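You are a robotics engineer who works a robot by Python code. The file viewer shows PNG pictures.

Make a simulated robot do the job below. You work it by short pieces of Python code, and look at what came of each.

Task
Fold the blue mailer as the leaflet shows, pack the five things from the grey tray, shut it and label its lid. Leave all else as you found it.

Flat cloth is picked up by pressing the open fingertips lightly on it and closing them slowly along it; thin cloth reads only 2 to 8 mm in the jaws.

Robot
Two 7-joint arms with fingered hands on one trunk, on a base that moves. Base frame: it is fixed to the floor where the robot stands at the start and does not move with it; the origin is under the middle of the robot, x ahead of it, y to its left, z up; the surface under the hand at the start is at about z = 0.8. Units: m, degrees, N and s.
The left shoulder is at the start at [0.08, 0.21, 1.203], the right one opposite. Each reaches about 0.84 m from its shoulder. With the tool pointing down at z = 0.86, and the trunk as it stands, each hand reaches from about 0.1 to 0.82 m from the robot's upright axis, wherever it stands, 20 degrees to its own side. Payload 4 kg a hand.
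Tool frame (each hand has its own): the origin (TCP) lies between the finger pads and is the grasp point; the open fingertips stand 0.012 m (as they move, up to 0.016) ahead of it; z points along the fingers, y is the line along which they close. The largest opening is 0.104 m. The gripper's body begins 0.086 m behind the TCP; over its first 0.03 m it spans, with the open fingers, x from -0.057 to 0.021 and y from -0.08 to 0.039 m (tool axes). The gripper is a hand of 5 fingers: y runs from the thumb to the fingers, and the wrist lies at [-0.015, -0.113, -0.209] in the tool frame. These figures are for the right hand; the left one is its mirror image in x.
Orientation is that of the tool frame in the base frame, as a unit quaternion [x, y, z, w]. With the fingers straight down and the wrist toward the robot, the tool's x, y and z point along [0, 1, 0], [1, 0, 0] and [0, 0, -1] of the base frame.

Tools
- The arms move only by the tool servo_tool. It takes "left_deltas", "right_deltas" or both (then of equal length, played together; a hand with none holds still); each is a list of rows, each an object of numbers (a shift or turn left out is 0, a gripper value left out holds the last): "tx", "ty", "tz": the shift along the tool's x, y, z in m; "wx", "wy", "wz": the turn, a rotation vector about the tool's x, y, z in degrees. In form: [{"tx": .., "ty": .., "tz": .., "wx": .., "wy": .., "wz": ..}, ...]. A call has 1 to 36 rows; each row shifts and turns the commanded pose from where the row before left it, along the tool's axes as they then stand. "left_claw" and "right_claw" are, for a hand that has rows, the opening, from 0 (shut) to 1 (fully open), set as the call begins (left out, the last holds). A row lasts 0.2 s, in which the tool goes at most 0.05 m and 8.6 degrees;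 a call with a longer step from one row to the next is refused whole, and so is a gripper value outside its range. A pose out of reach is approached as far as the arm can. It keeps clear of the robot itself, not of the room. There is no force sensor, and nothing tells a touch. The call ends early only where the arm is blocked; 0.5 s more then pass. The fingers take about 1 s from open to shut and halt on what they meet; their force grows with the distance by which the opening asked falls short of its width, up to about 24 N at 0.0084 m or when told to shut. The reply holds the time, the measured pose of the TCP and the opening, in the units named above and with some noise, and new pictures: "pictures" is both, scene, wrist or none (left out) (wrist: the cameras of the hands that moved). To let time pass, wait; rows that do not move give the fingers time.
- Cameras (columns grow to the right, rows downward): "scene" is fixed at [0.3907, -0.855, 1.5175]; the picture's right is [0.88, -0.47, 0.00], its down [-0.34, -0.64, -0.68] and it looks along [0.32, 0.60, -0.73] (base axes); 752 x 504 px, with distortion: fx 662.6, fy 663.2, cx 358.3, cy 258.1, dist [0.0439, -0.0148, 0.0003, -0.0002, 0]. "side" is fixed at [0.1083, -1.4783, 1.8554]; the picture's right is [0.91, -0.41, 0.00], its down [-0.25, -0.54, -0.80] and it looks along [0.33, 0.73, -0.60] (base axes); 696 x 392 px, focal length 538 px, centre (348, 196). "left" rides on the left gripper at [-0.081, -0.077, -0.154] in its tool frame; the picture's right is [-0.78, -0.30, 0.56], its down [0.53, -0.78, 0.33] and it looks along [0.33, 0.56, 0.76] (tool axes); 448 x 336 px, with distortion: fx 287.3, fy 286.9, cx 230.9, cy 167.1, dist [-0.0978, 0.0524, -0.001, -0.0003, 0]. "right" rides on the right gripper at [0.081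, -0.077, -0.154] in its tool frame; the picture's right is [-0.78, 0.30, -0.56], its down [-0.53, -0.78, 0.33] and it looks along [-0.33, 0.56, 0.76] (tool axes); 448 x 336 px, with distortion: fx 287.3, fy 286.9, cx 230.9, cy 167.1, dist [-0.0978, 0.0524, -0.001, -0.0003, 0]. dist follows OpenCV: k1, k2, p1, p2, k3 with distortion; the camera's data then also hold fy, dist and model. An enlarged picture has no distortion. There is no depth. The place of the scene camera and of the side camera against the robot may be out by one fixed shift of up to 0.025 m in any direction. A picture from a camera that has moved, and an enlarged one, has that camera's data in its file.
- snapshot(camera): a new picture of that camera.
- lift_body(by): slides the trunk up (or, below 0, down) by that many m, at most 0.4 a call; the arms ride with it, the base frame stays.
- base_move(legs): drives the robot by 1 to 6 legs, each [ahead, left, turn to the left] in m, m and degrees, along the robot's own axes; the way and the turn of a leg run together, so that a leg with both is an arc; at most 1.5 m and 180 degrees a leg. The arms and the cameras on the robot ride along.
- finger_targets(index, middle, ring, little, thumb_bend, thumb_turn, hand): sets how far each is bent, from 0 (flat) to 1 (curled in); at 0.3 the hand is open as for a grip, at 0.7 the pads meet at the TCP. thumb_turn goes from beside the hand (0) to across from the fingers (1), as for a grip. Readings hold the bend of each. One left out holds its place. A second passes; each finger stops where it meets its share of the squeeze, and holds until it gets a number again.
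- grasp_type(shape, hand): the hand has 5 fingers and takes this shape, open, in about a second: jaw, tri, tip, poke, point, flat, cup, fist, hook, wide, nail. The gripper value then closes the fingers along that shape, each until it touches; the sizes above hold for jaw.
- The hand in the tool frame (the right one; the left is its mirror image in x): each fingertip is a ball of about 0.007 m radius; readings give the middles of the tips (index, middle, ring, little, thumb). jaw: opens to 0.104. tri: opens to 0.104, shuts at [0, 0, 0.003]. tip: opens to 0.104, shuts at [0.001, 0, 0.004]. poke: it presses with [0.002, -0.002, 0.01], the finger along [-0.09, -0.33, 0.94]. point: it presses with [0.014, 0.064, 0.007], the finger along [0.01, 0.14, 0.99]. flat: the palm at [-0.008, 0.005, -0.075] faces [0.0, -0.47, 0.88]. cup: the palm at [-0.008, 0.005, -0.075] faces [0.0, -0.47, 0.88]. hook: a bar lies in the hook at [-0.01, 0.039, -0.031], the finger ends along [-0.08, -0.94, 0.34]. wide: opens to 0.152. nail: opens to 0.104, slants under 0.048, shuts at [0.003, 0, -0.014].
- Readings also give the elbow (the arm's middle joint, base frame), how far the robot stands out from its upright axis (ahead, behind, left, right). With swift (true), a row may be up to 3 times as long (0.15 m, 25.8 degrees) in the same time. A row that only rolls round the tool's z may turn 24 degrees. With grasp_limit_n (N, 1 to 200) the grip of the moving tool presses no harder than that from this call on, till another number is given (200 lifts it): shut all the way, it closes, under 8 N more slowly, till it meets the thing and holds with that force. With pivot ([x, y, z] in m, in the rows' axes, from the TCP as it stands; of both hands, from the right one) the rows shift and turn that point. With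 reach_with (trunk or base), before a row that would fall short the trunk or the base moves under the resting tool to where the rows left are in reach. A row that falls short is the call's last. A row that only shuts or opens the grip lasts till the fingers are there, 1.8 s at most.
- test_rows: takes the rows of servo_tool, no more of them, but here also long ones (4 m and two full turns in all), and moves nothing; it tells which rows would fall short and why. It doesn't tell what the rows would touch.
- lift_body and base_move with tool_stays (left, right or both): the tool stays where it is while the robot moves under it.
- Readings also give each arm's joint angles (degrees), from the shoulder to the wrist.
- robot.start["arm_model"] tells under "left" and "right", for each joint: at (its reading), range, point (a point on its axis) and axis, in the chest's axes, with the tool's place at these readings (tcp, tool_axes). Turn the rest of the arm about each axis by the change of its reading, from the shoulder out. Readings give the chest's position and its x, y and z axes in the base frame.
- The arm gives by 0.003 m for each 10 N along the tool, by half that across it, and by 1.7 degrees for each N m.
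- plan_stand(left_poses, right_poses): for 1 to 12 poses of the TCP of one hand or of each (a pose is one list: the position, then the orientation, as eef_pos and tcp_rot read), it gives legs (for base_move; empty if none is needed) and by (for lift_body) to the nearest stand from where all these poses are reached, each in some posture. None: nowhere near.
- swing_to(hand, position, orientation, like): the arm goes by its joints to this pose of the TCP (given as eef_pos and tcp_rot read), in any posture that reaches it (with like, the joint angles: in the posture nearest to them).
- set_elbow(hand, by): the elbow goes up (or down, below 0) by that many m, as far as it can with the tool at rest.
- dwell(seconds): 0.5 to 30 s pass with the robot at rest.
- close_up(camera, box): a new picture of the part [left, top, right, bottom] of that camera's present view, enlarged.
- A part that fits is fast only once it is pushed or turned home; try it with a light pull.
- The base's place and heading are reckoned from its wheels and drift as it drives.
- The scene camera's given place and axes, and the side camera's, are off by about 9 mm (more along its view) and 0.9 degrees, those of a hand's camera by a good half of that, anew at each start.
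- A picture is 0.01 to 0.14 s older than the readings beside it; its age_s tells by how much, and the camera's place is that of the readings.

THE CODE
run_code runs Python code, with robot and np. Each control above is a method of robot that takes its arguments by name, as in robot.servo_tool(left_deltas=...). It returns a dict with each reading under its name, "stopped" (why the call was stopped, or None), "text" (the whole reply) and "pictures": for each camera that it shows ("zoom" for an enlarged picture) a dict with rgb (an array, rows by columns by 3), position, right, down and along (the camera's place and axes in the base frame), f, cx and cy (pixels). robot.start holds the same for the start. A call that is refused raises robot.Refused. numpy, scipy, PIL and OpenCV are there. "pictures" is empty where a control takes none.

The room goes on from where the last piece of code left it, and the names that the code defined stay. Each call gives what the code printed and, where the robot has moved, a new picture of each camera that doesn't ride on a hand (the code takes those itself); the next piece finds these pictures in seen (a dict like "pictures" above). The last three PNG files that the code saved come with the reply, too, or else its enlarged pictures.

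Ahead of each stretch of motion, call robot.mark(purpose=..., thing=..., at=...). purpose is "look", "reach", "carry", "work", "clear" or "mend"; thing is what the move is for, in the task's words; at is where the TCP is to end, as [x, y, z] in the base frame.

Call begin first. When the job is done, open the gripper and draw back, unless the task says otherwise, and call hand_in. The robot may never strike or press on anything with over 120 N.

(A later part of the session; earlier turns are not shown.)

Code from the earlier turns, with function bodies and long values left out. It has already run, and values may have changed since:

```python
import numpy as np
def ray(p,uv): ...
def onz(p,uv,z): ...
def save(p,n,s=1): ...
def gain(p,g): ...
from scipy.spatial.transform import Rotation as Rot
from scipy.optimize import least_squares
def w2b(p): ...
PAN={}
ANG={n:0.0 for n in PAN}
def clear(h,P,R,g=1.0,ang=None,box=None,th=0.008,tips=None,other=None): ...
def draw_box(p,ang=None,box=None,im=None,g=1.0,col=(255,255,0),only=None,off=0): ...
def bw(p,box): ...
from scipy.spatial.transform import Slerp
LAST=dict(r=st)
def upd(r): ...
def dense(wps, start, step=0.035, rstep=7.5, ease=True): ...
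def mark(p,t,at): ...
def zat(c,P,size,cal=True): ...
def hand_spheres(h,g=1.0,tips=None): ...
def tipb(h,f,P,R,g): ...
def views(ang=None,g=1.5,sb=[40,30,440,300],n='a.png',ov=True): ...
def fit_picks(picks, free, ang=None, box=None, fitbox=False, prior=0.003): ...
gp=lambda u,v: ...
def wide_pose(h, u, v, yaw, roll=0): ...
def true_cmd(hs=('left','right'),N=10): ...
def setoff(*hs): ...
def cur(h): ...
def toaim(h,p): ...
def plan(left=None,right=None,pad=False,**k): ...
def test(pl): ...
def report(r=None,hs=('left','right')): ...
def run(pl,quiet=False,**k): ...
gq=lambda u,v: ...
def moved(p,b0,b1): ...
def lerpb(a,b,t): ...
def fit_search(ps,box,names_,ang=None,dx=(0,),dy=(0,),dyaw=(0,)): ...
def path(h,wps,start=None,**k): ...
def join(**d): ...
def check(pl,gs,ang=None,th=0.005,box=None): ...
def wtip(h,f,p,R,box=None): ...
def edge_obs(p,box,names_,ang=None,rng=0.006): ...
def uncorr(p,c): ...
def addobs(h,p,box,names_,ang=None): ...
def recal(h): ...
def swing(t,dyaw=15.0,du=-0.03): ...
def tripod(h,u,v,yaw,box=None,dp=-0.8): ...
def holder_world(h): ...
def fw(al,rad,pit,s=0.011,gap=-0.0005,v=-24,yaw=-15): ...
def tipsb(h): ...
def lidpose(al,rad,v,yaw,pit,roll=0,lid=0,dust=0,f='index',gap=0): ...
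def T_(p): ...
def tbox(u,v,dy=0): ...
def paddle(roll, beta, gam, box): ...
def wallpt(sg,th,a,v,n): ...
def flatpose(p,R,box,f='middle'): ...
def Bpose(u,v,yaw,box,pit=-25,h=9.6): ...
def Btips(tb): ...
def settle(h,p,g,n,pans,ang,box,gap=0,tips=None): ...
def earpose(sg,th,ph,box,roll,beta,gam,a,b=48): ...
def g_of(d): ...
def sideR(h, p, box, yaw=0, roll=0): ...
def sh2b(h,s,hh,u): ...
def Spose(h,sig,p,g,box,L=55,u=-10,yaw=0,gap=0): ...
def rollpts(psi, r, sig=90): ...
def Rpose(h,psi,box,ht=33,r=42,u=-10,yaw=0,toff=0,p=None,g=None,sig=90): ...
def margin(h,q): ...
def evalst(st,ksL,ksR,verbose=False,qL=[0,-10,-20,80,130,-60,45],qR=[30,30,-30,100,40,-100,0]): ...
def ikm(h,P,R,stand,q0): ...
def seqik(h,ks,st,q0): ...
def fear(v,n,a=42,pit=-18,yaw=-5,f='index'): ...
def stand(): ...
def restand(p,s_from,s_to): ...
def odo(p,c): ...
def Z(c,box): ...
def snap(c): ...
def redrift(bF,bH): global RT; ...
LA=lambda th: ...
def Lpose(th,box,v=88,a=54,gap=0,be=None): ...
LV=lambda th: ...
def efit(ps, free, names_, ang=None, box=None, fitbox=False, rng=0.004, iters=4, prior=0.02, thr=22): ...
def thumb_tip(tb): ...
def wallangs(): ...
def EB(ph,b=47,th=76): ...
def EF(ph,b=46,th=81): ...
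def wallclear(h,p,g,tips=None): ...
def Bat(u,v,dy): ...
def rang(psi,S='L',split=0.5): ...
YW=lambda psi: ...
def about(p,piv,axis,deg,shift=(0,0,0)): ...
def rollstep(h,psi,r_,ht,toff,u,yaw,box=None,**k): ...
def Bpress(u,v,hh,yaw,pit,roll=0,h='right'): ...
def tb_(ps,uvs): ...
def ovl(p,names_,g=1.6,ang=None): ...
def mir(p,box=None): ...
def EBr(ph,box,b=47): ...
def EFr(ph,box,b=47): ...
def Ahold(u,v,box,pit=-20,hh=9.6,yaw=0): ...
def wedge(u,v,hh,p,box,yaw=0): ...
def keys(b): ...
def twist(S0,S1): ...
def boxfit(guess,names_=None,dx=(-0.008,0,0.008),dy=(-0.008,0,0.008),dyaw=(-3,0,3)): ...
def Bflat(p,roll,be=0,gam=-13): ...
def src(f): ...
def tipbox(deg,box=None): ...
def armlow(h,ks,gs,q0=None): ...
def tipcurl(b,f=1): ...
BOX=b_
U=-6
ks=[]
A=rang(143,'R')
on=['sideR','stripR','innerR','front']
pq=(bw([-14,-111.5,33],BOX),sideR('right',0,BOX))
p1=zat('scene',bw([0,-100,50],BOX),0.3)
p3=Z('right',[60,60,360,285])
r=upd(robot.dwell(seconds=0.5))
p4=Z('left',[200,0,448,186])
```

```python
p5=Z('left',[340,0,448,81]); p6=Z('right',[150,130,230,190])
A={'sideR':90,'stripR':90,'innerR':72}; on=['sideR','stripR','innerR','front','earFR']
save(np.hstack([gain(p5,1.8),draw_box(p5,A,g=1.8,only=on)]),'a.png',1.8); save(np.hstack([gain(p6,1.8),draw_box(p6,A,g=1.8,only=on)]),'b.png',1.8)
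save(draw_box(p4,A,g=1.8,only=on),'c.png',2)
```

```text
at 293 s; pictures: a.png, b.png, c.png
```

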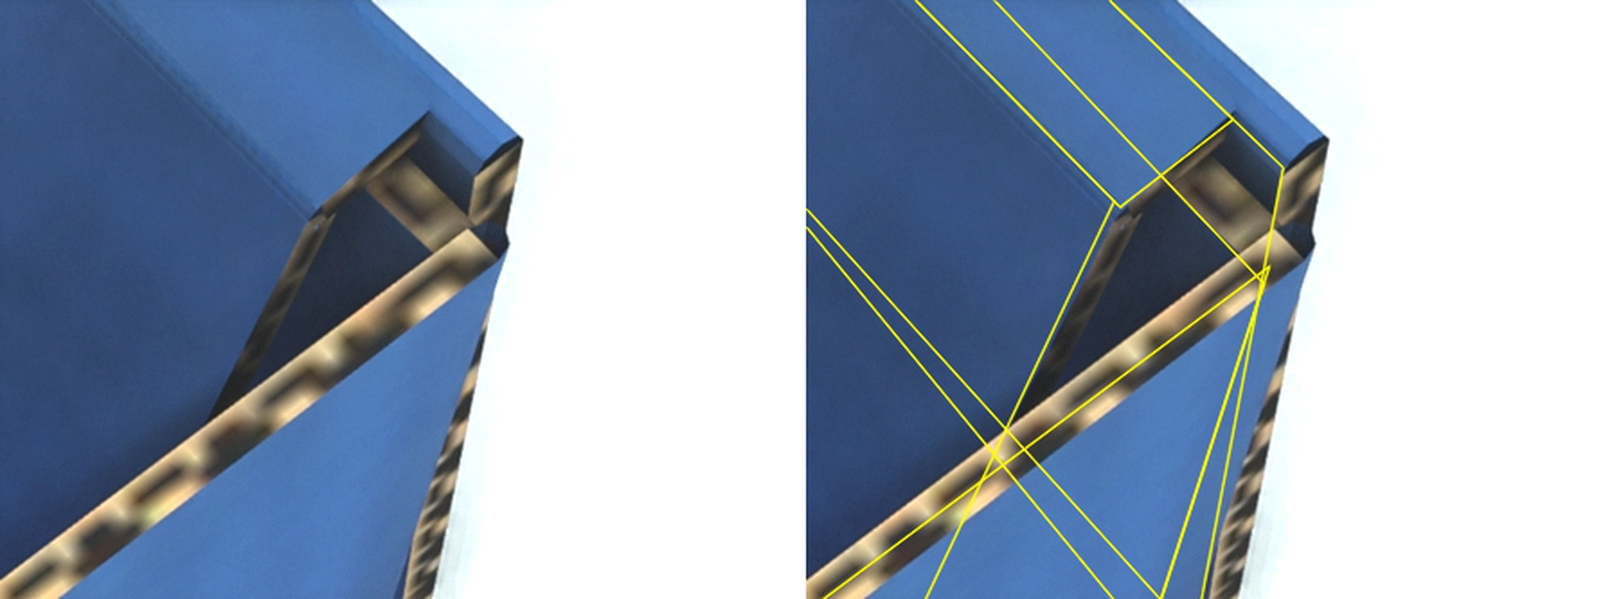

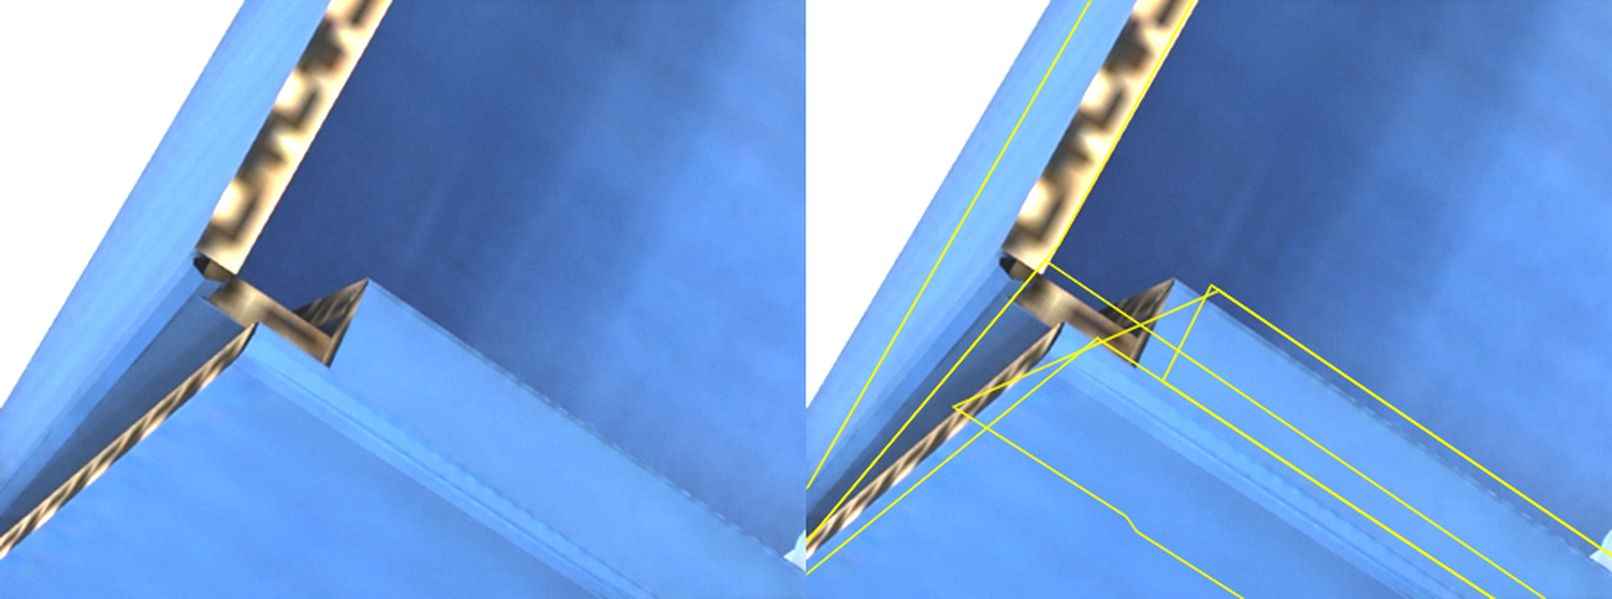

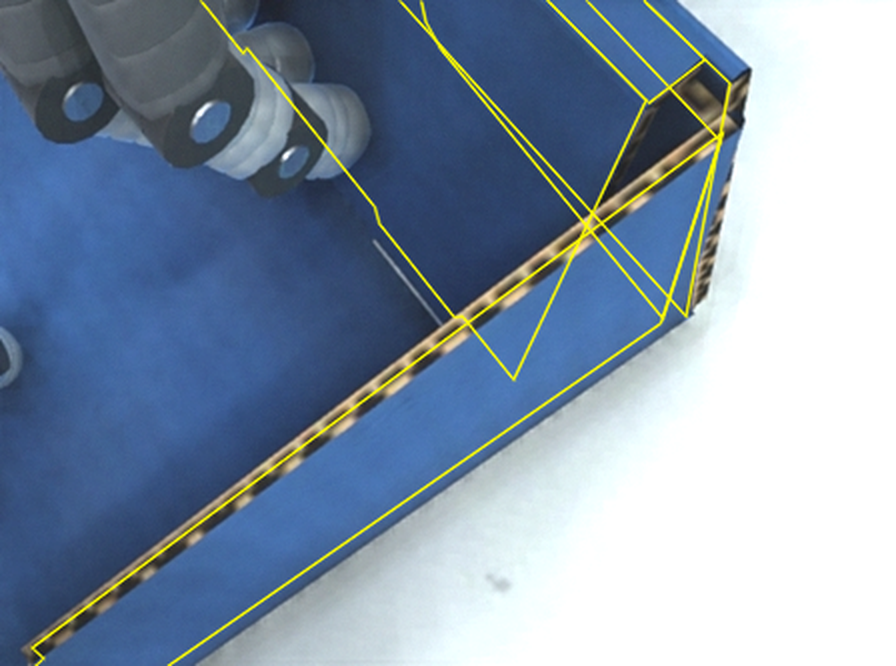

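```python
mark('work','right inner wall of the blue mailer: tabs into the slots',pq[0])
r=run({'right':[cur('right')]*4},right_claw=0,grasp_limit_n=17); print(tipsb('right'))
p4=Z('left',[200,0,448,186]); save(gain(p4,1.8),'c.png',2)
```

```text
left P [0.5398 0.1268 0.8148] err [ 3.9 -3.4  8.4] [-1.1 -3.  -0. ] off [-1.9  0.7 -0.2] open 0.1471 bend [0.0, 0.0, 0.01, 0.0, 0.27, 0.97] q [ 80.  41. -91. 109.  38. -84.  11.]
right P [ 0.5835 -0.0053  0.834 ] err [-0.3  3.3  1. ] [ 0.2 -0.1  0.4] off [ 1.1 -1.2  0.5] open 0.0232 bend [0.62, 0.62, 0.62, 0.66, 0.62, 1.0] q [   6.   79. -106.   73.   94.  -35.  -18.]
t 294.4 stopped None
[[ -22.  -90.   31.]
 [  -4.  -90.   31.]
 [  13.  -90.   35.]
 [  28.  -94.   46.]
 [ -15. -123.   32.]]
at 294 s; pictures: scene, side, c.png
```

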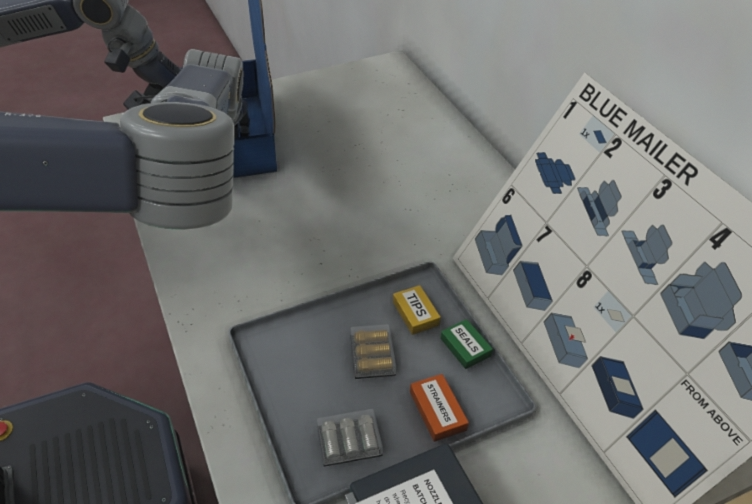

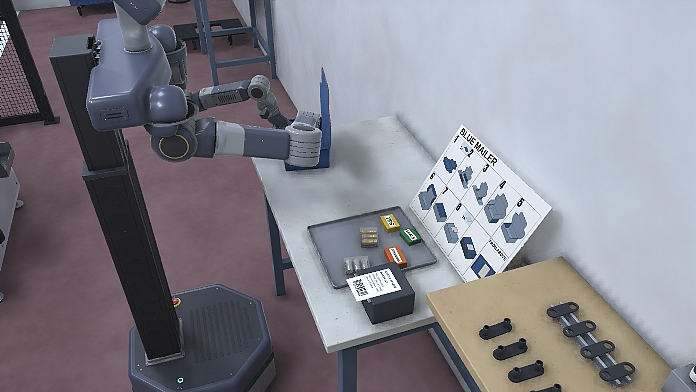

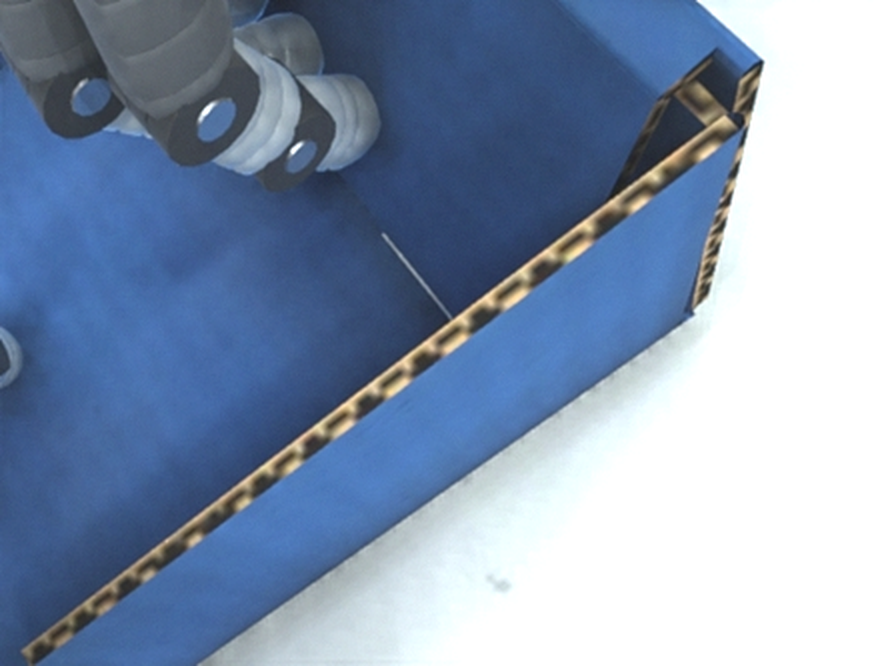

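```python
plow=(bw([-10,-106.5,18],BOX),sideR('right',0,BOX))
for A,g in (({'stripR':90,'innerR':72},0.30),({'stripR':90,'innerR':90},0.09)):
    print(clear('right',*plow,g,A,None,0.005,other=holder_world('left')))
mark('work','right inner wall of the blue mailer: tabs into the slots',plow[0])
r=run({'right':[cur('right')]+path('right',[(*plow,0.006)])},right_claw=0.31,grasp_limit_n=200); print(tipsb('right'))
p4=Z('left',[200,0,448,186]); save(gain(p4,1.8),'c.png',2)
```

```text
['base:middle_nail -2', 'innerR:index -4', 'TABLE:middle_nail 0']
['base:middle_nail 0', 'earFR:thumb -3', 'sideR:thumb -5', 'innerR:thumb 2', 'TABLE:middle_nail 3']
left P [0.5401 0.127  0.815 ] err [ 4.2 -3.2  8.6] [-1.  -3.1  0.1] off [-1.9  0.7 -0.2] open 0.147 bend [0.0, 0.0, 0.01, 0.0, 0.27, 0.97] q [ 80.  41. -91. 109.  38. -84.  11.]
right P [ 0.5895 -0.0025  0.8179] err [ 0.5  2.4 -0.1] [ 0.1 -0.2  0.2] off [ 1.1 -1.2  0.5] open 0.033 bend [0.58, 0.58, 0.59, 0.62, 0.58, 1.0] q [   5.   76. -106.   70.   95.  -35.  -21.]
t 296.3 stopped None
[[ -15.  -82.   15.]
 [   1.  -81.   15.]
 [  18.  -82.   19.]
 [  32.  -84.   30.]
 [ -10. -125.   16.]]
at 296 s; pictures: scene, side, c.png
```

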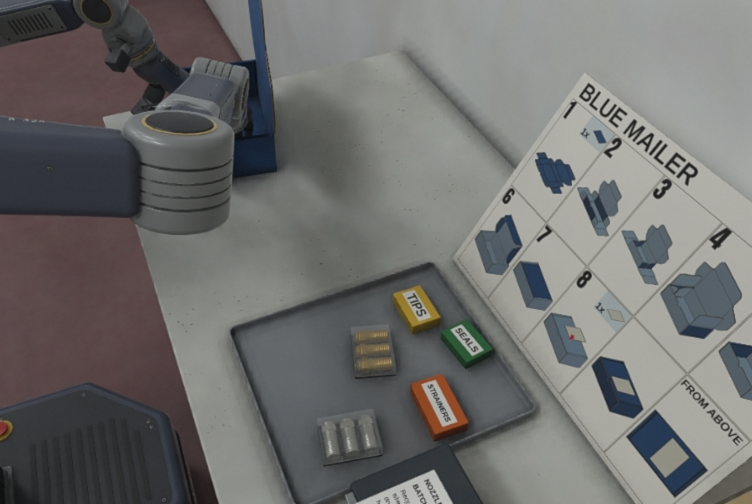

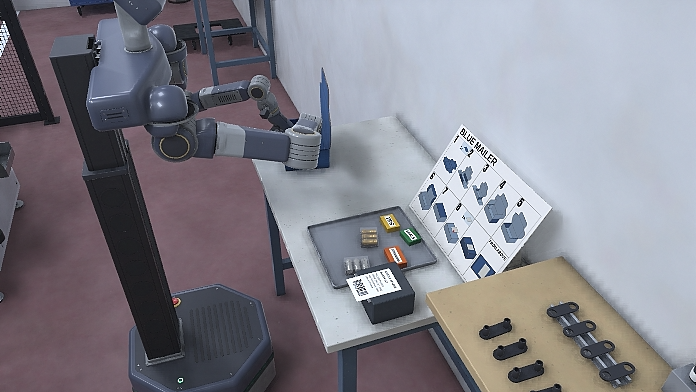

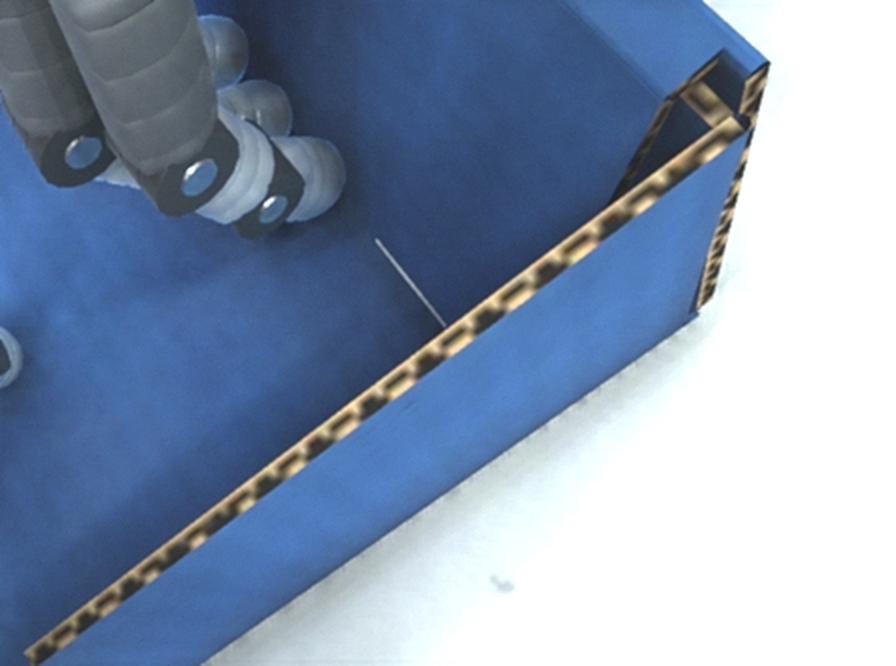

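```python
pl2=(bw([-10,-112,20.5],BOX),sideR('right',0,BOX))
seq=dense([(*pl2,0.05)],cur('right'))[1](4)
r=run({'right':seq+[seq[-1]]},right_claw=0); print(tipsb('right'))
p4=Z('left',[200,0,448,186]); save(gain(p4,1.8),'c.png',2)
```

```text
left P [0.5414 0.1287 0.8143] err [ 5.5 -1.5  7.9] [-1.  -3.1  0.5] off [-1.9  0.7 -0.2] open 0.1471 bend [0.0, 0.0, 0.0, 0.0, 0.27, 0.97] q [ 80.  41. -91. 109.  38. -84.  12.]
right P [ 0.5873 -0.0125  0.8163] err [-0.2 -2.3 -4.2] [-0.  -0.2  0.3] off [ 1.1 -1.2  0.5] open 0.0146 bend [0.69, 0.68, 0.67, 0.67, 0.66, 1.0] q [   6.   76. -106.   71.   94.  -35.  -21.]
t 297.8 stopped None
[[ -16. -103.   13.]
 [   0. -103.   14.]
 [  18. -101.   17.]
 [  33. -101.   28.]
 [ -11. -121.   15.]]
at 298 s; pictures: scene, side, c.png
```

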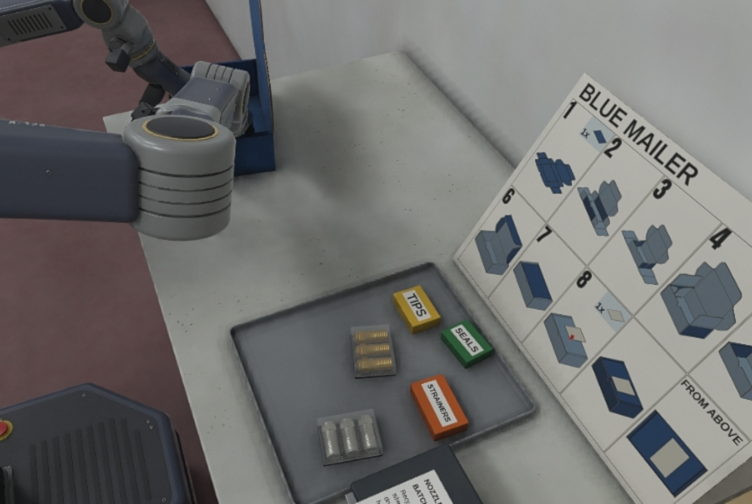

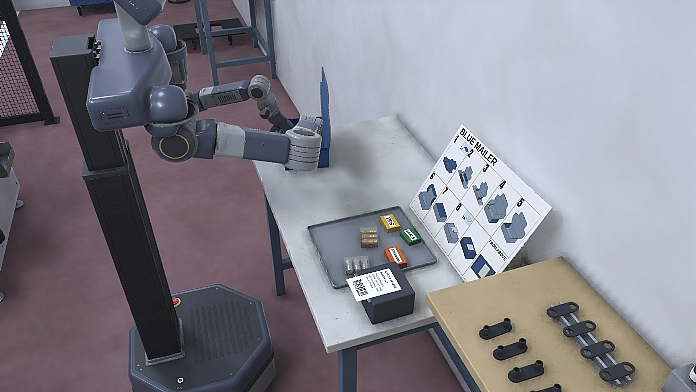

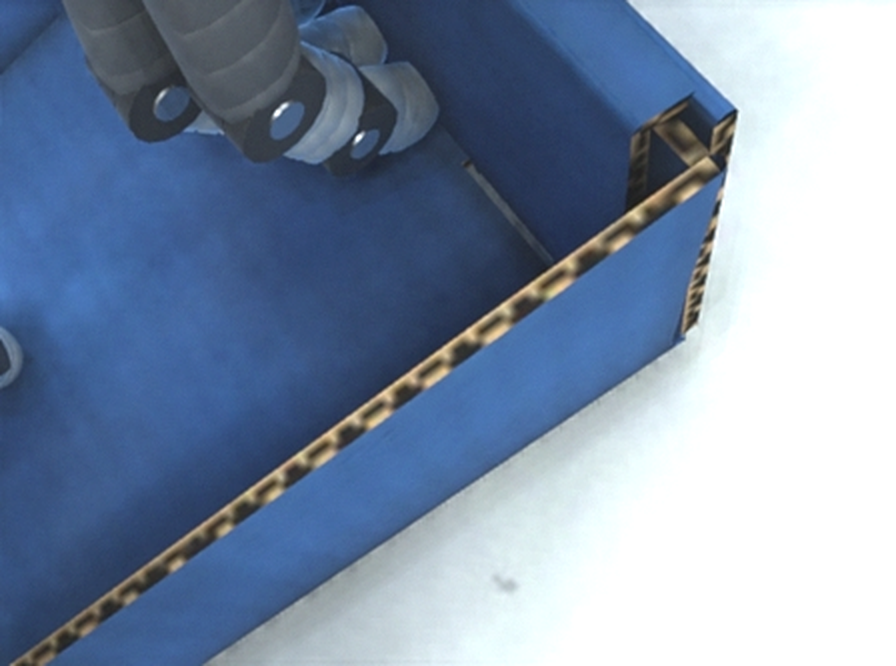

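```python
p5=Z('left',[310,15,430,105]); p6=Z('right',[130,110,230,185]); p7=zat('scene',bw([55,-110,50],BOX),0.13)
save(gain(p5,2.0),'a.png',2.2); save(gain(p6,1.6),'b.png',2.2); save(gain(p7,2.2),'c.png',1.3)
print(LAST['r']['text'][:1500])
```

```text
t: 297.8
left_eef_pos: [0.5414, 0.1287, 0.8143]
left_tcp_rot: [0.799, 0.583, -0.086, -0.118]
left_opening: 0.1471
left_shape: fingers
left_bend: [0.0, 0.0, 0.0, 0.0, 0.27, 0.97]
left_fingertips: [[-0.012, 0.0961, -0.0257], [0.0123, 0.1119, -0.0267], [0.0327, 0.1012, -0.0278], [0.0545, 0.0759, -0.037], [-0.0052, -0.0638, 0.0006]]
left_joint angles: [80.5, 40.9, -90.9, 109.2, 38.2, -83.9, 11.5]
left_elbow: [0.2534, 0.3106, 0.9601]
right_eef_pos: [0.5873, -0.0125, 0.8163]
right_tcp_rot: [0.136, 0.991, 0.0, 0.002]
right_opening: 0.0146
right_shape: jaw
right_bend: [0.69, 0.68, 0.67, 0.67, 0.66, 1.0]
right_fingertips: [[0.0064, 0.0114, 0.0028], [-0.0097, 0.0116, 0.0021], [-0.0271, 0.0133, -0.0007], [-0.0427, 0.0134, -0.0113], [0.0013, -0.0068, 0.0016]]
right_joint angles: [6.1, 76.3, -105.8, 71.2, 94.3, -35.2, -20.8]
right_elbow: [0.4501, -0.3842, 1.1238]
right joints allow a turn about the tool's z of: [0.0, -70.0]
trunk travel left (down, up): [-0.562, 0.278]
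robot x, y, heading: [0.1143, -0.0807, -6.5]
stands out: [0.525, 0.27, 0.482, 0.329]
chest position: [0.1174, -0.0841, 1.1871]
chest axes: [[0.9933, -0.1152, -0.0014], [0.1152, 0.9933, -0.0001], [0.0014, 0.0, 1.0]]
at 298 s; pictures: a.png, b.png, c.png
```

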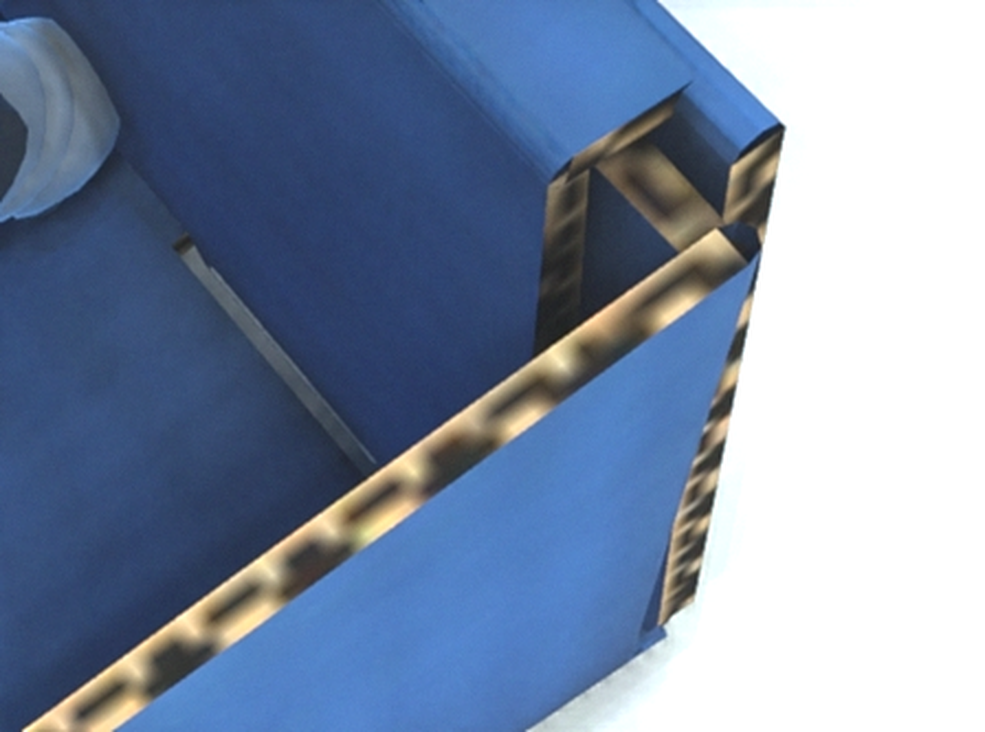

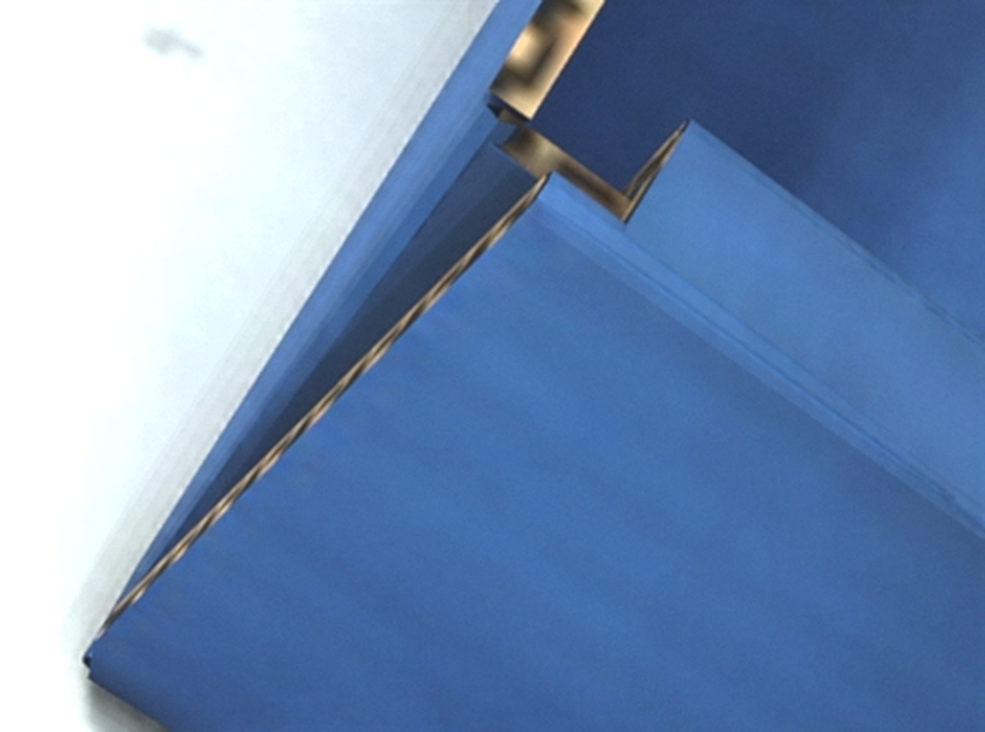

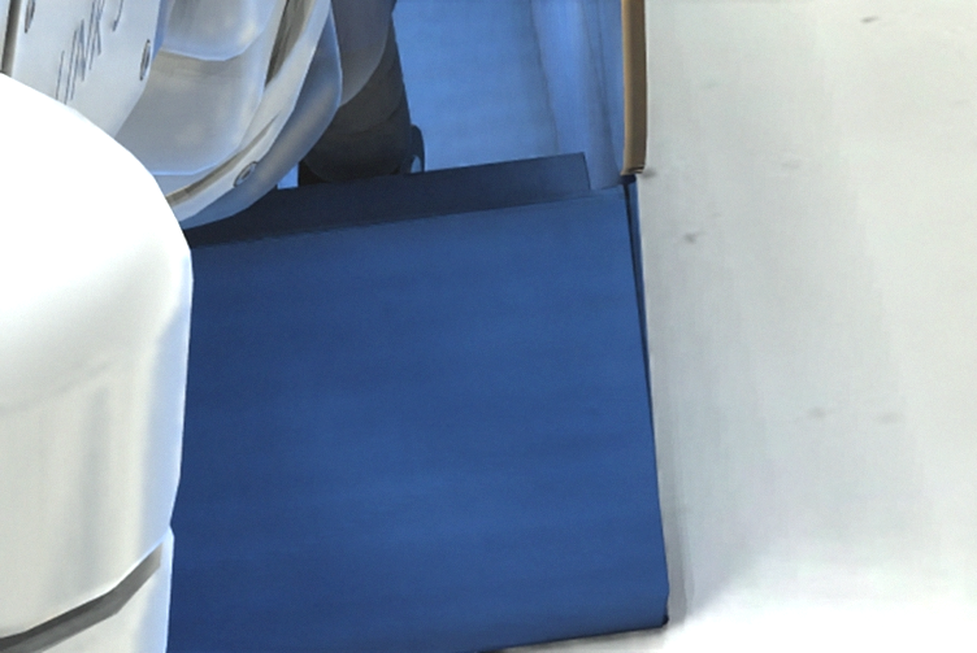

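```python
s=2.2
a=tb_([p5,p6],[np.array([553,177])/s,np.array([690,121])/s]); b=tb_([p5,p6],[np.array([690,83])/s,np.array([626,221])/s]); c=tb_([p5,p6],[np.array([782,126])/s,np.array([545,180])/s]); d=tb_([p5,p6],[np.array([720,229])/s,np.array([530,121])/s])
print(a,b,c,d,sep='\n'); print(a[0]-b[0])
X=onz(p5,np.array([176,243])/s,0.8024); print(np.round(w2b(X)*1000,1))
# the latched left side for comparison
p8=zat('scene',bw([40,108,10],BOX),0.1); p9=zat('right',bw([40,108,10],BOX),0.1)
save(gain(p8,2.5),'a.png',1.2)
```

```text
(array([ -73.7, -105.2,   72.8]), ([0.0008278499389515531, 0.0008278499389515264],))
(array([ -73.9, -112.1,   72.2]), ([0.0008920055337538117, 0.0008920055337538787],))
(array([ -78.5, -113.3,   72.6]), ([0.0007093896534186288, 0.0007093896534184722],))
(array([ -80.1, -109.4,   70.6]), ([0.0007664204715916521, 0.000766420471591505],))
[0.2 6.9 0.6]
[[ -26.1 -103.9    2.4]]
at 298 s; pictures: a.png
```

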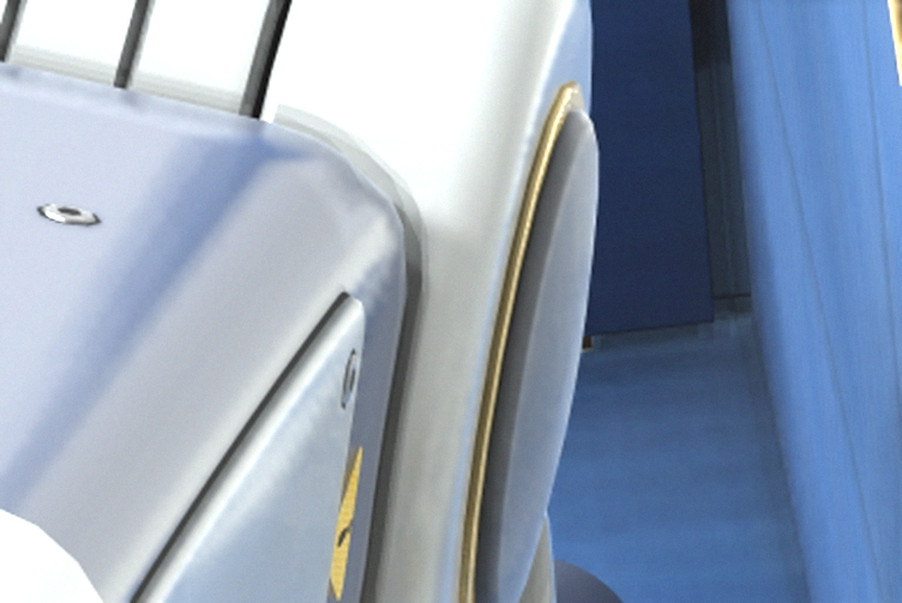

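```python
print(np.round(PAN['dustR']['poly']*1000,1).tolist()); print(np.round(PAN['tuck']['poly']*1000,1).tolist()); print(np.round(PAN['front']['poly']*1000,1).tolist()); print(np.round(PAN['lid']['poly']*1000,1).tolist())
S1=Z('scene',[345,275,505,382]); S2=Z('side',[352,205,432,250]); S3=Z('scene',[305,365,485,486]); S4=Z('side',[335,238,415,283])
save(gain(S1,1.5),'a.png',1.6); save(gain(S2,1.1),'b.png',1.7)
```

```text
[[148.0, -104.0], [150.0, -114.0], [157.0, -128.0], [170.0, -142.0], [190.0, -156.0], [210.0, -167.0], [262.0, -167.0], [284.0, -104.0]]
[[290.0, -100.0], [335.0, -100.0], [349.0, -94.0], [355.0, -80.0], [355.0, 80.0], [349.0, 94.0], [335.0, 100.0], [290.0, 100.0]]
[[-145.0, -112.0], [-74.0, -112.0], [-74.0, 112.0], [-145.0, 112.0], [-145.0, 11.0], [-137.0, 8.0], [-134.0, 0.0], [-137.0, -8.0], [-145.0, -11.0]]
[[145.5, -104.0], [290.0, -104.0], [290.0, 104.0], [145.5, 104.0]]
at 298 s; pictures: a.png, b.png
```

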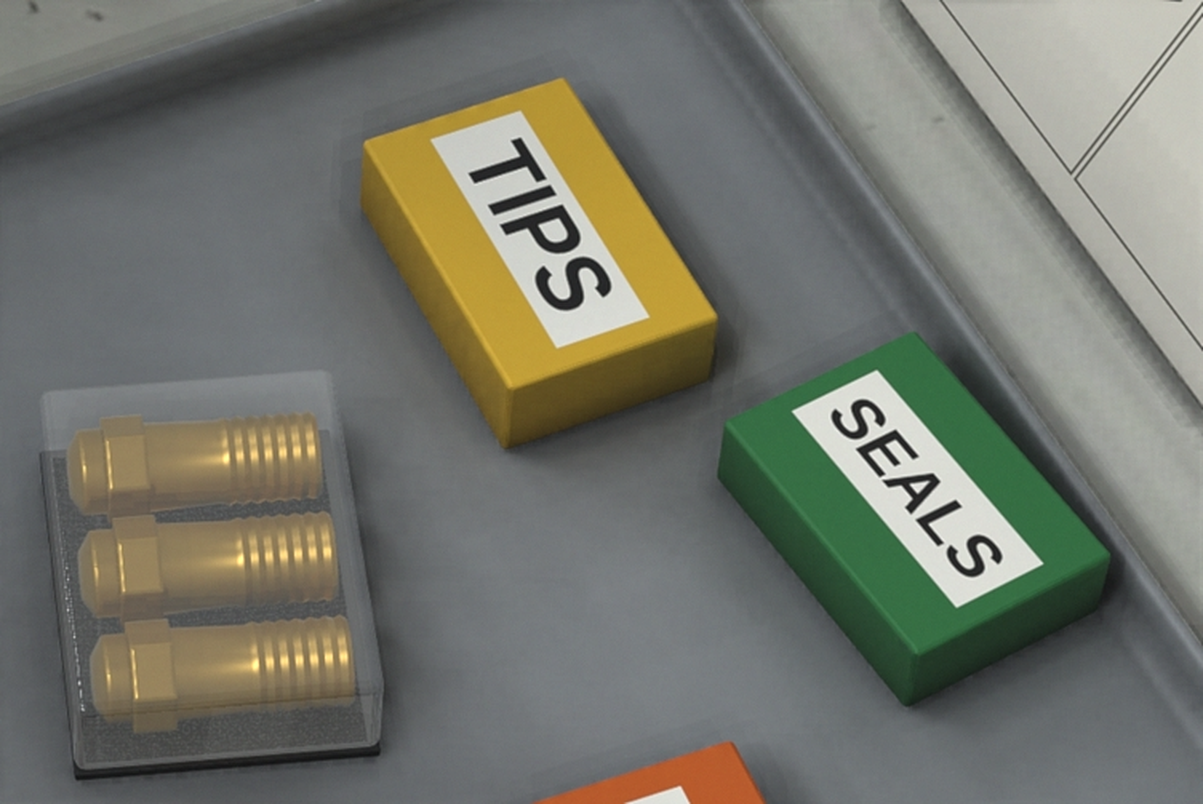

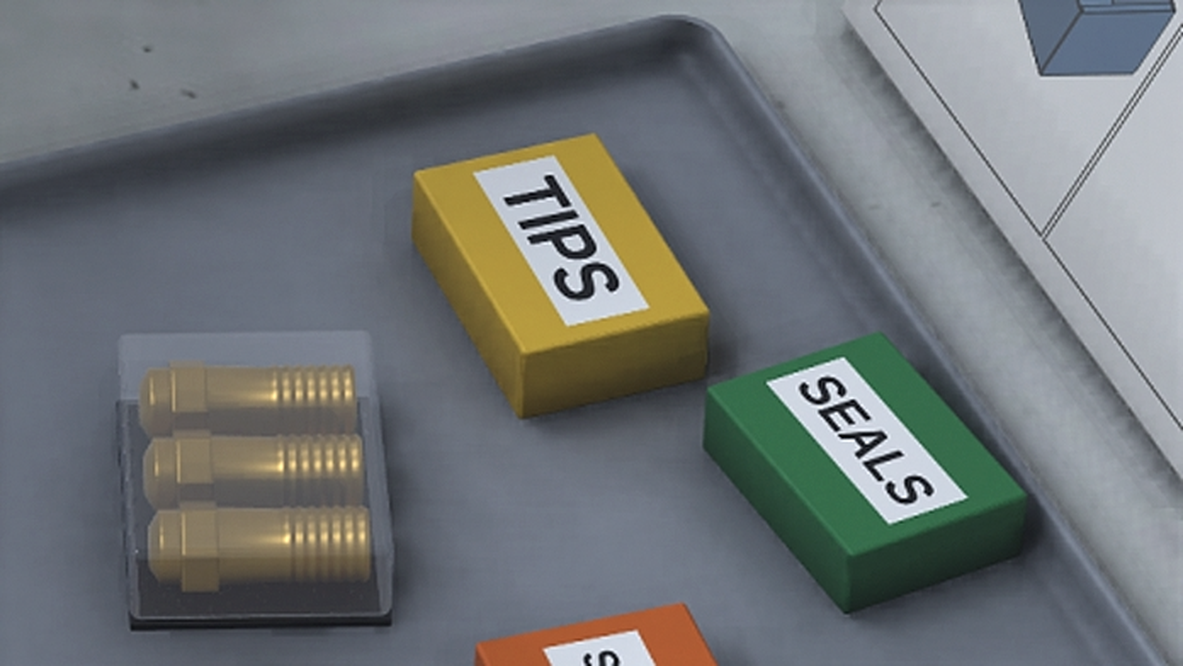

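```python
save(gain(S3,1.5),'a.png',1.6); save(gain(S4,1.1),'b.png',1.7)
```

```text
at 298 s; pictures: a.png, b.png
```

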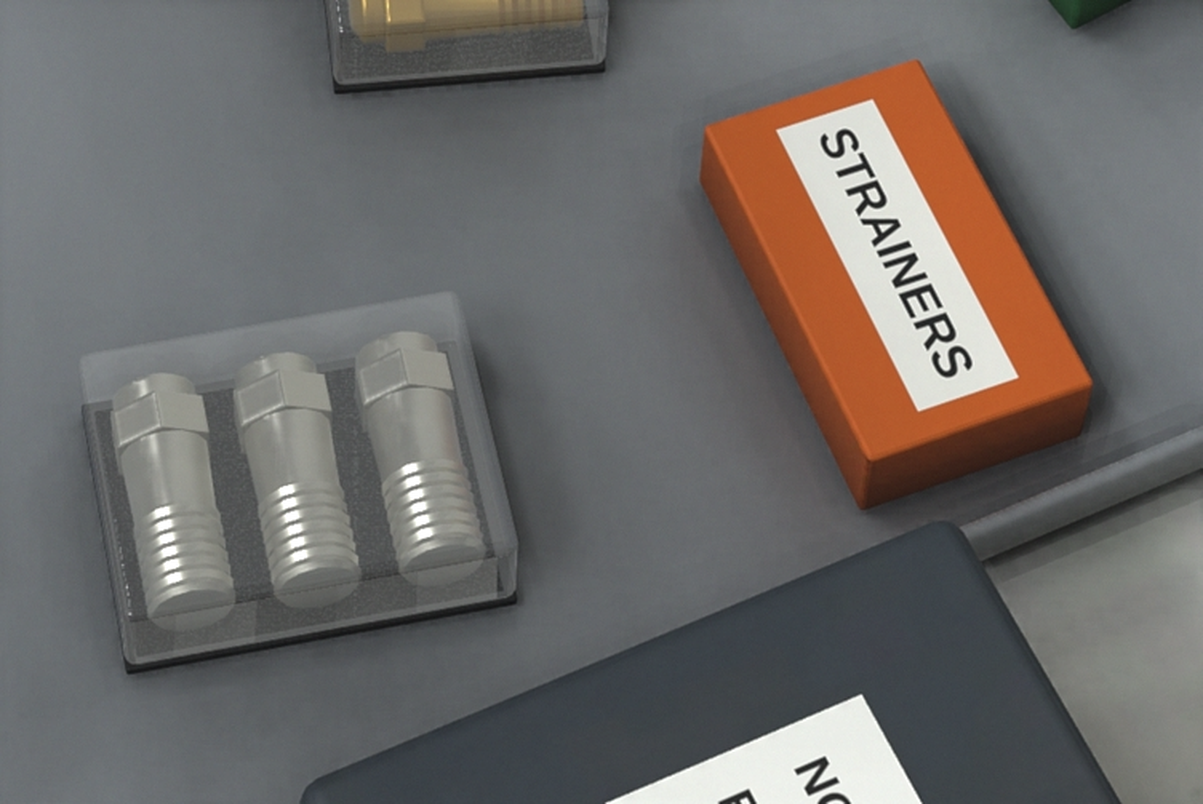

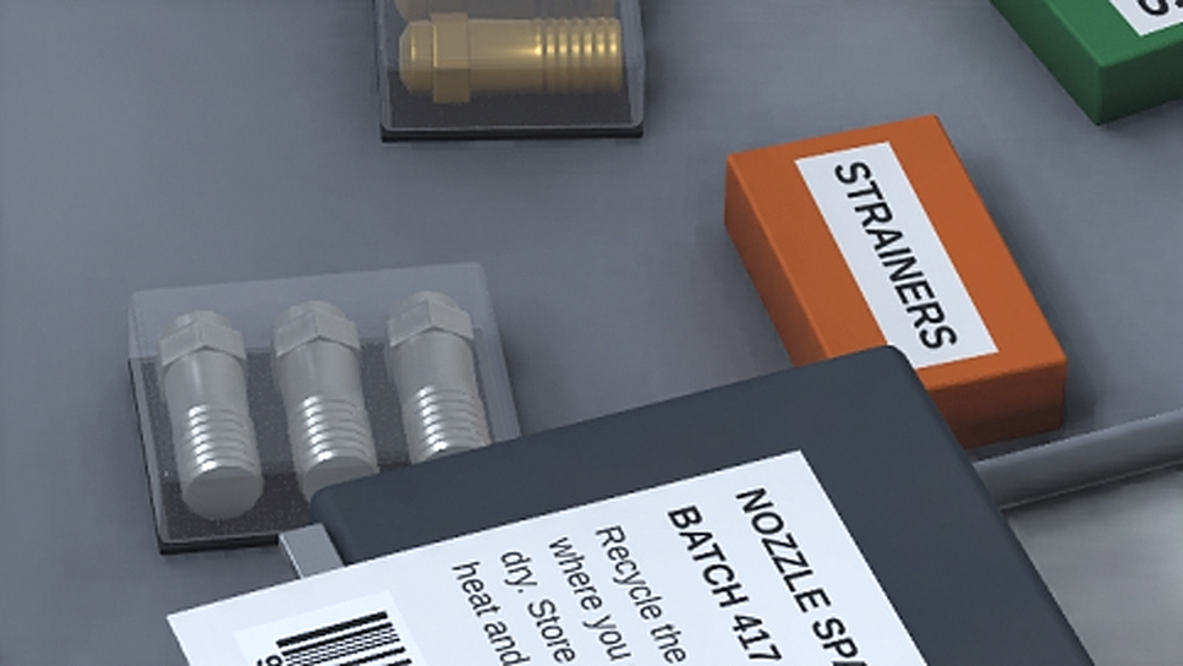

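```python
CORN=dict(FL=(-1,1),BL=(1,1),BR=(1,-1),FR=(-1,-1))
def cub_pt(x,k,top):
    c,s=np.cos(np.radians(x[2])),np.sin(np.radians(x[2])); a,b=CORN[k][0]*x[3]/2,CORN[k][1]*x[4]/2
    return np.array([x[0]+c*a-s*b,x[1]+s*a+c*b,x[6]+x[5]*top])
def fitcub(obs,x0,z0=None):
    def f(x):
        r=[]
        for p,sc,k,top,uv in obs:
            d=ray(p,np.array(uv,float)/sc)[0]; e=cub_pt(x,k,top)-p['position']; r+=list((e-d*(e@d))*1000)
        if z0 is not None: r.append((x[6]-z0)*3000)
        return r
    o=least_squares(f,x0,x_scale=[.01,.01,5,.01,.01,.01,.01]); print(np.round(o.x*[1000,1000,1,1000,1000,1000,1000],1),'rms',round(float(np.sqrt(np.mean(o.fun**2))),2)); return o.x
OB=dict(
tips=[(S1,1.6,'FL',1,(364,144)),(S1,1.6,'BL',1,(564,78)),(S1,1.6,'BR',1,(717,317)),(S1,1.6,'FR',1,(511,390)),(S1,1.6,'FR',0,(506,449)),(S1,1.6,'BR',0,(710,378)),(S1,1.6,'FL',0,(361,202)),
      (S2,1.7,'FL',1,(415,172)),(S2,1.7,'BL',1,(596,133)),(S2,1.7,'BR',1,(709,310)),(S2,1.7,'FR',1,(523,353)),(S2,1.7,'FR',0,(522,419)),(S2,1.7,'BR',0,(706,374)),(S2,1.7,'FL',0,(413,235))],
seals=[(S1,1.6,'FL',1,(724,422)),(S1,1.6,'BL',1,(917,332)),(S1,1.6,'BR',1,(1111,556)),(S1,1.6,'FR',1,(915,654)),(S1,1.6,'FR',0,(906,707)),(S1,1.6,'BR',0,(1100,608)),(S1,1.6,'FL',0,(718,474)),
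      (S2,1.7,'FL',1,(706,388)),(S2,1.7,'BL',1,(881,332)),(S2,1.7,'BR',1,(1027,497)),(S2,1.7,'FR',1,(850,556)),(S2,1.7,'FR',0,(846,613)),(S2,1.7,'BR',0,(1020,553)),(S2,1.7,'FL',0,(702,444))],
brass=[(S1,1.6,'FL',1,(40,392)),(S1,1.6,'BL',1,(331,369)),(S1,1.6,'BR',1,(384,688)),(S1,1.6,'FR',0,(75,780)),(S1,1.6,'BR',0,(380,755)),(S1,1.6,'FL',0,(40,458)),
      (S2,1.7,'FL',1,(118,335)),(S2,1.7,'BL',1,(371,330)),(S2,1.7,'FR',0,(130,630)),(S2,1.7,'BR',0,(392,625)),(S2,1.7,'BR',1,(394,550))],
strainers=[(S3,1.6,'FL',1,(705,127)),(S3,1.6,'BL',1,(920,59)),(S3,1.6,'BR',1,(1092,383)),(S3,1.6,'FR',1,(869,461)),(S3,1.6,'FR',0,(862,510)),(S3,1.6,'BR',0,(1083,432)),(S3,1.6,'FL',0,(700,180)),
      (S4,1.7,'FL',1,(726,156)),(S4,1.7,'BL',1,(938,114)),(S4,1.7,'BR',1,(1066,360)),(S4,1.7,'BR',0,(1061,427)),(S4,1.7,'FL',0,(724,219))],
steel=[(S3,1.6,'FL',1,(79,355)),(S3,1.6,'BL',1,(456,290)),(S3,1.6,'BR',1,(520,545)),(S3,1.6,'FR',0,(127,673)),(S3,1.6,'BR',0,(517,601)),(S3,1.6,'FL',0,(82,412)),
      (S4,1.7,'FL',1,(129,292)),(S4,1.7,'BL',1,(484,261)),(S4,1.7,'FR',0,(160,555)),(S4,1.7,'FL',0,(129,366))])
G0=dict(tips=(.73,-.41),seals=(.755,-.49),brass=(.64,-.44),strainers=(.67,-.55),steel=(.56,-.54))
IT={}
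for n in OB:
    print(n,end=' '); IT[n]=fitcub(OB[n],np.array([*G0[n],0,.045,.06,.02,.803]))
```

```text
tips [ 710.4 -403.6   -5.5   39.3   59.2   16.5  805.2] rms 0.15
seals [ 737.6 -479.2    1.5   39.5   54.4   14.5  804.5] rms 0.13
brass [ 627.6 -434.2  -22.6   49.8   65.    18.9  803.5] rms 0.09
strainers [ 656.5 -539.7   -8.1   41.6   69.1   16.5  805.2] rms 0.15
steel [ 547.7 -524.3  -17.    65.8   48.8   18.9  803.4] rms 0.09
at 298 s; pictures: none, as the robot has not moved
```

```python
ANG.update(sideR=90,stripR=90,innerR=90,earFR=90,earBR=90)
BOX['c']=bw([0,2.6,0],BOX)
B1=dict(c=np.array([0.602,-0.100,0.8]),yaw=-6.5)
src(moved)
def rel(p,b0,b1):
    D=Rot.from_euler('z',b1['yaw']-b0['yaw'],degrees=True); return b1['c']+D.apply(p[0]-b0['c']),D*p[1]
Lp=path('left',[(*Ahold(18,18,BOX,-20,20),0.018),(*Ahold(10,32,BOX,-22,105),0.035),(*Ahold(-10,50,BOX,-28,125),0.03)])
c0=cur('right'); c1=rel(c0,BOX,B1); c1=(c1[0]-[0,0,0.002],c1[1])
mids=[(c0[0]+(c1[0]-c0[0])*f,Slerp([0,1],Rot.concatenate([c0[1],c1[1]]))(f),st) for f,st in ((0.1,0.012),(0.9,0.028),(1,0.012))]
Rp=[c0]*(len(Lp)-2)+path('right',mids)
pl=join(left=Lp,right=Rp); print(len(Lp),len(Rp))
print([tipb('left','middle',*p,'flat').tolist() for p in Lp])
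check(join(left=Lp,right=[c0]),dict(left='wide',right=0.1),th=0.006)
test(pl)
```

```text
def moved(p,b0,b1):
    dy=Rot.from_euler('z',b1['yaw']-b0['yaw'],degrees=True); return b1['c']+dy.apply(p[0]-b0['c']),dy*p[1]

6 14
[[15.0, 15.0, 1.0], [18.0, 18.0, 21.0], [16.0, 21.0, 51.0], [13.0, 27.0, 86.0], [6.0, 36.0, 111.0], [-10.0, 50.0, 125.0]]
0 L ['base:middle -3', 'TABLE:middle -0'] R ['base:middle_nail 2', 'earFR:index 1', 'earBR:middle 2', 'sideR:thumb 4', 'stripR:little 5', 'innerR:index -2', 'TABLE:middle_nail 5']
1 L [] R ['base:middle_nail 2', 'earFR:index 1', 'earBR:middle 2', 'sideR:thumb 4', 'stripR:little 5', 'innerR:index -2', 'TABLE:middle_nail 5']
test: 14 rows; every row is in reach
at 298 s; pictures: scene, side
```

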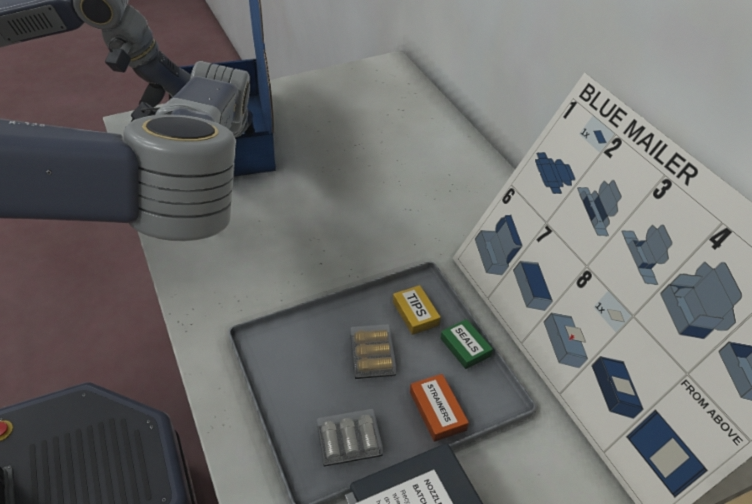

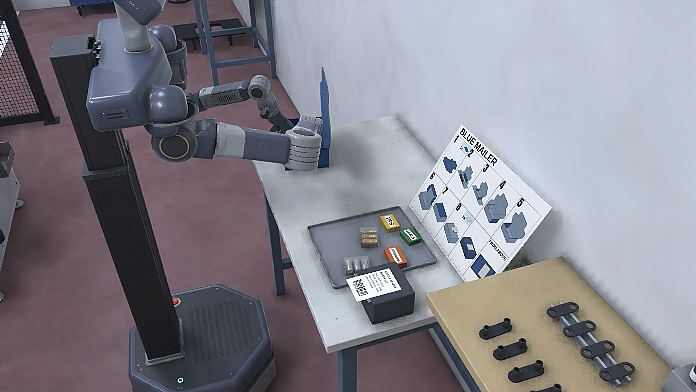

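```python
mark('carry','blue mailer to its packing place',Rp[-1][0])
r=run(pl); BOX=dict(B1); setoff('left'); print(tipsb('right'))
b,a,c=views(sb=[120,60,480,301])
```

```text
left P [0.5356 0.1683 0.9559] err [ 4.   2.3 -2. ] [-0.3  0.   0.2] off [-1.9  0.7 -0.2] open 0.147 bend [0.0, 0.0, 0.0, 0.0, 0.27, 0.97] q [  69.   70.  -72.  108.   72. -103.   23.]
right P [ 0.5774 -0.2122  0.8194] err [-1.7  0.5  0.9] [-0.1 -0.1 -0.2] off [ 1.1 -1.2  0.5] open 0.0113 bend [0.68, 0.69, 0.68, 0.7, 0.67, 1.0] q [  39.   73. -103.   80.  108.  -52.  -61.]
t 301.7 stopped None
[[ -18. -103.   17.]
 [  -1. -103.   18.]
 [  16. -103.   20.]
 [  31. -103.   32.]
 [ -13. -121.   18.]]
at 302 s; pictures: scene, side, a.png
```

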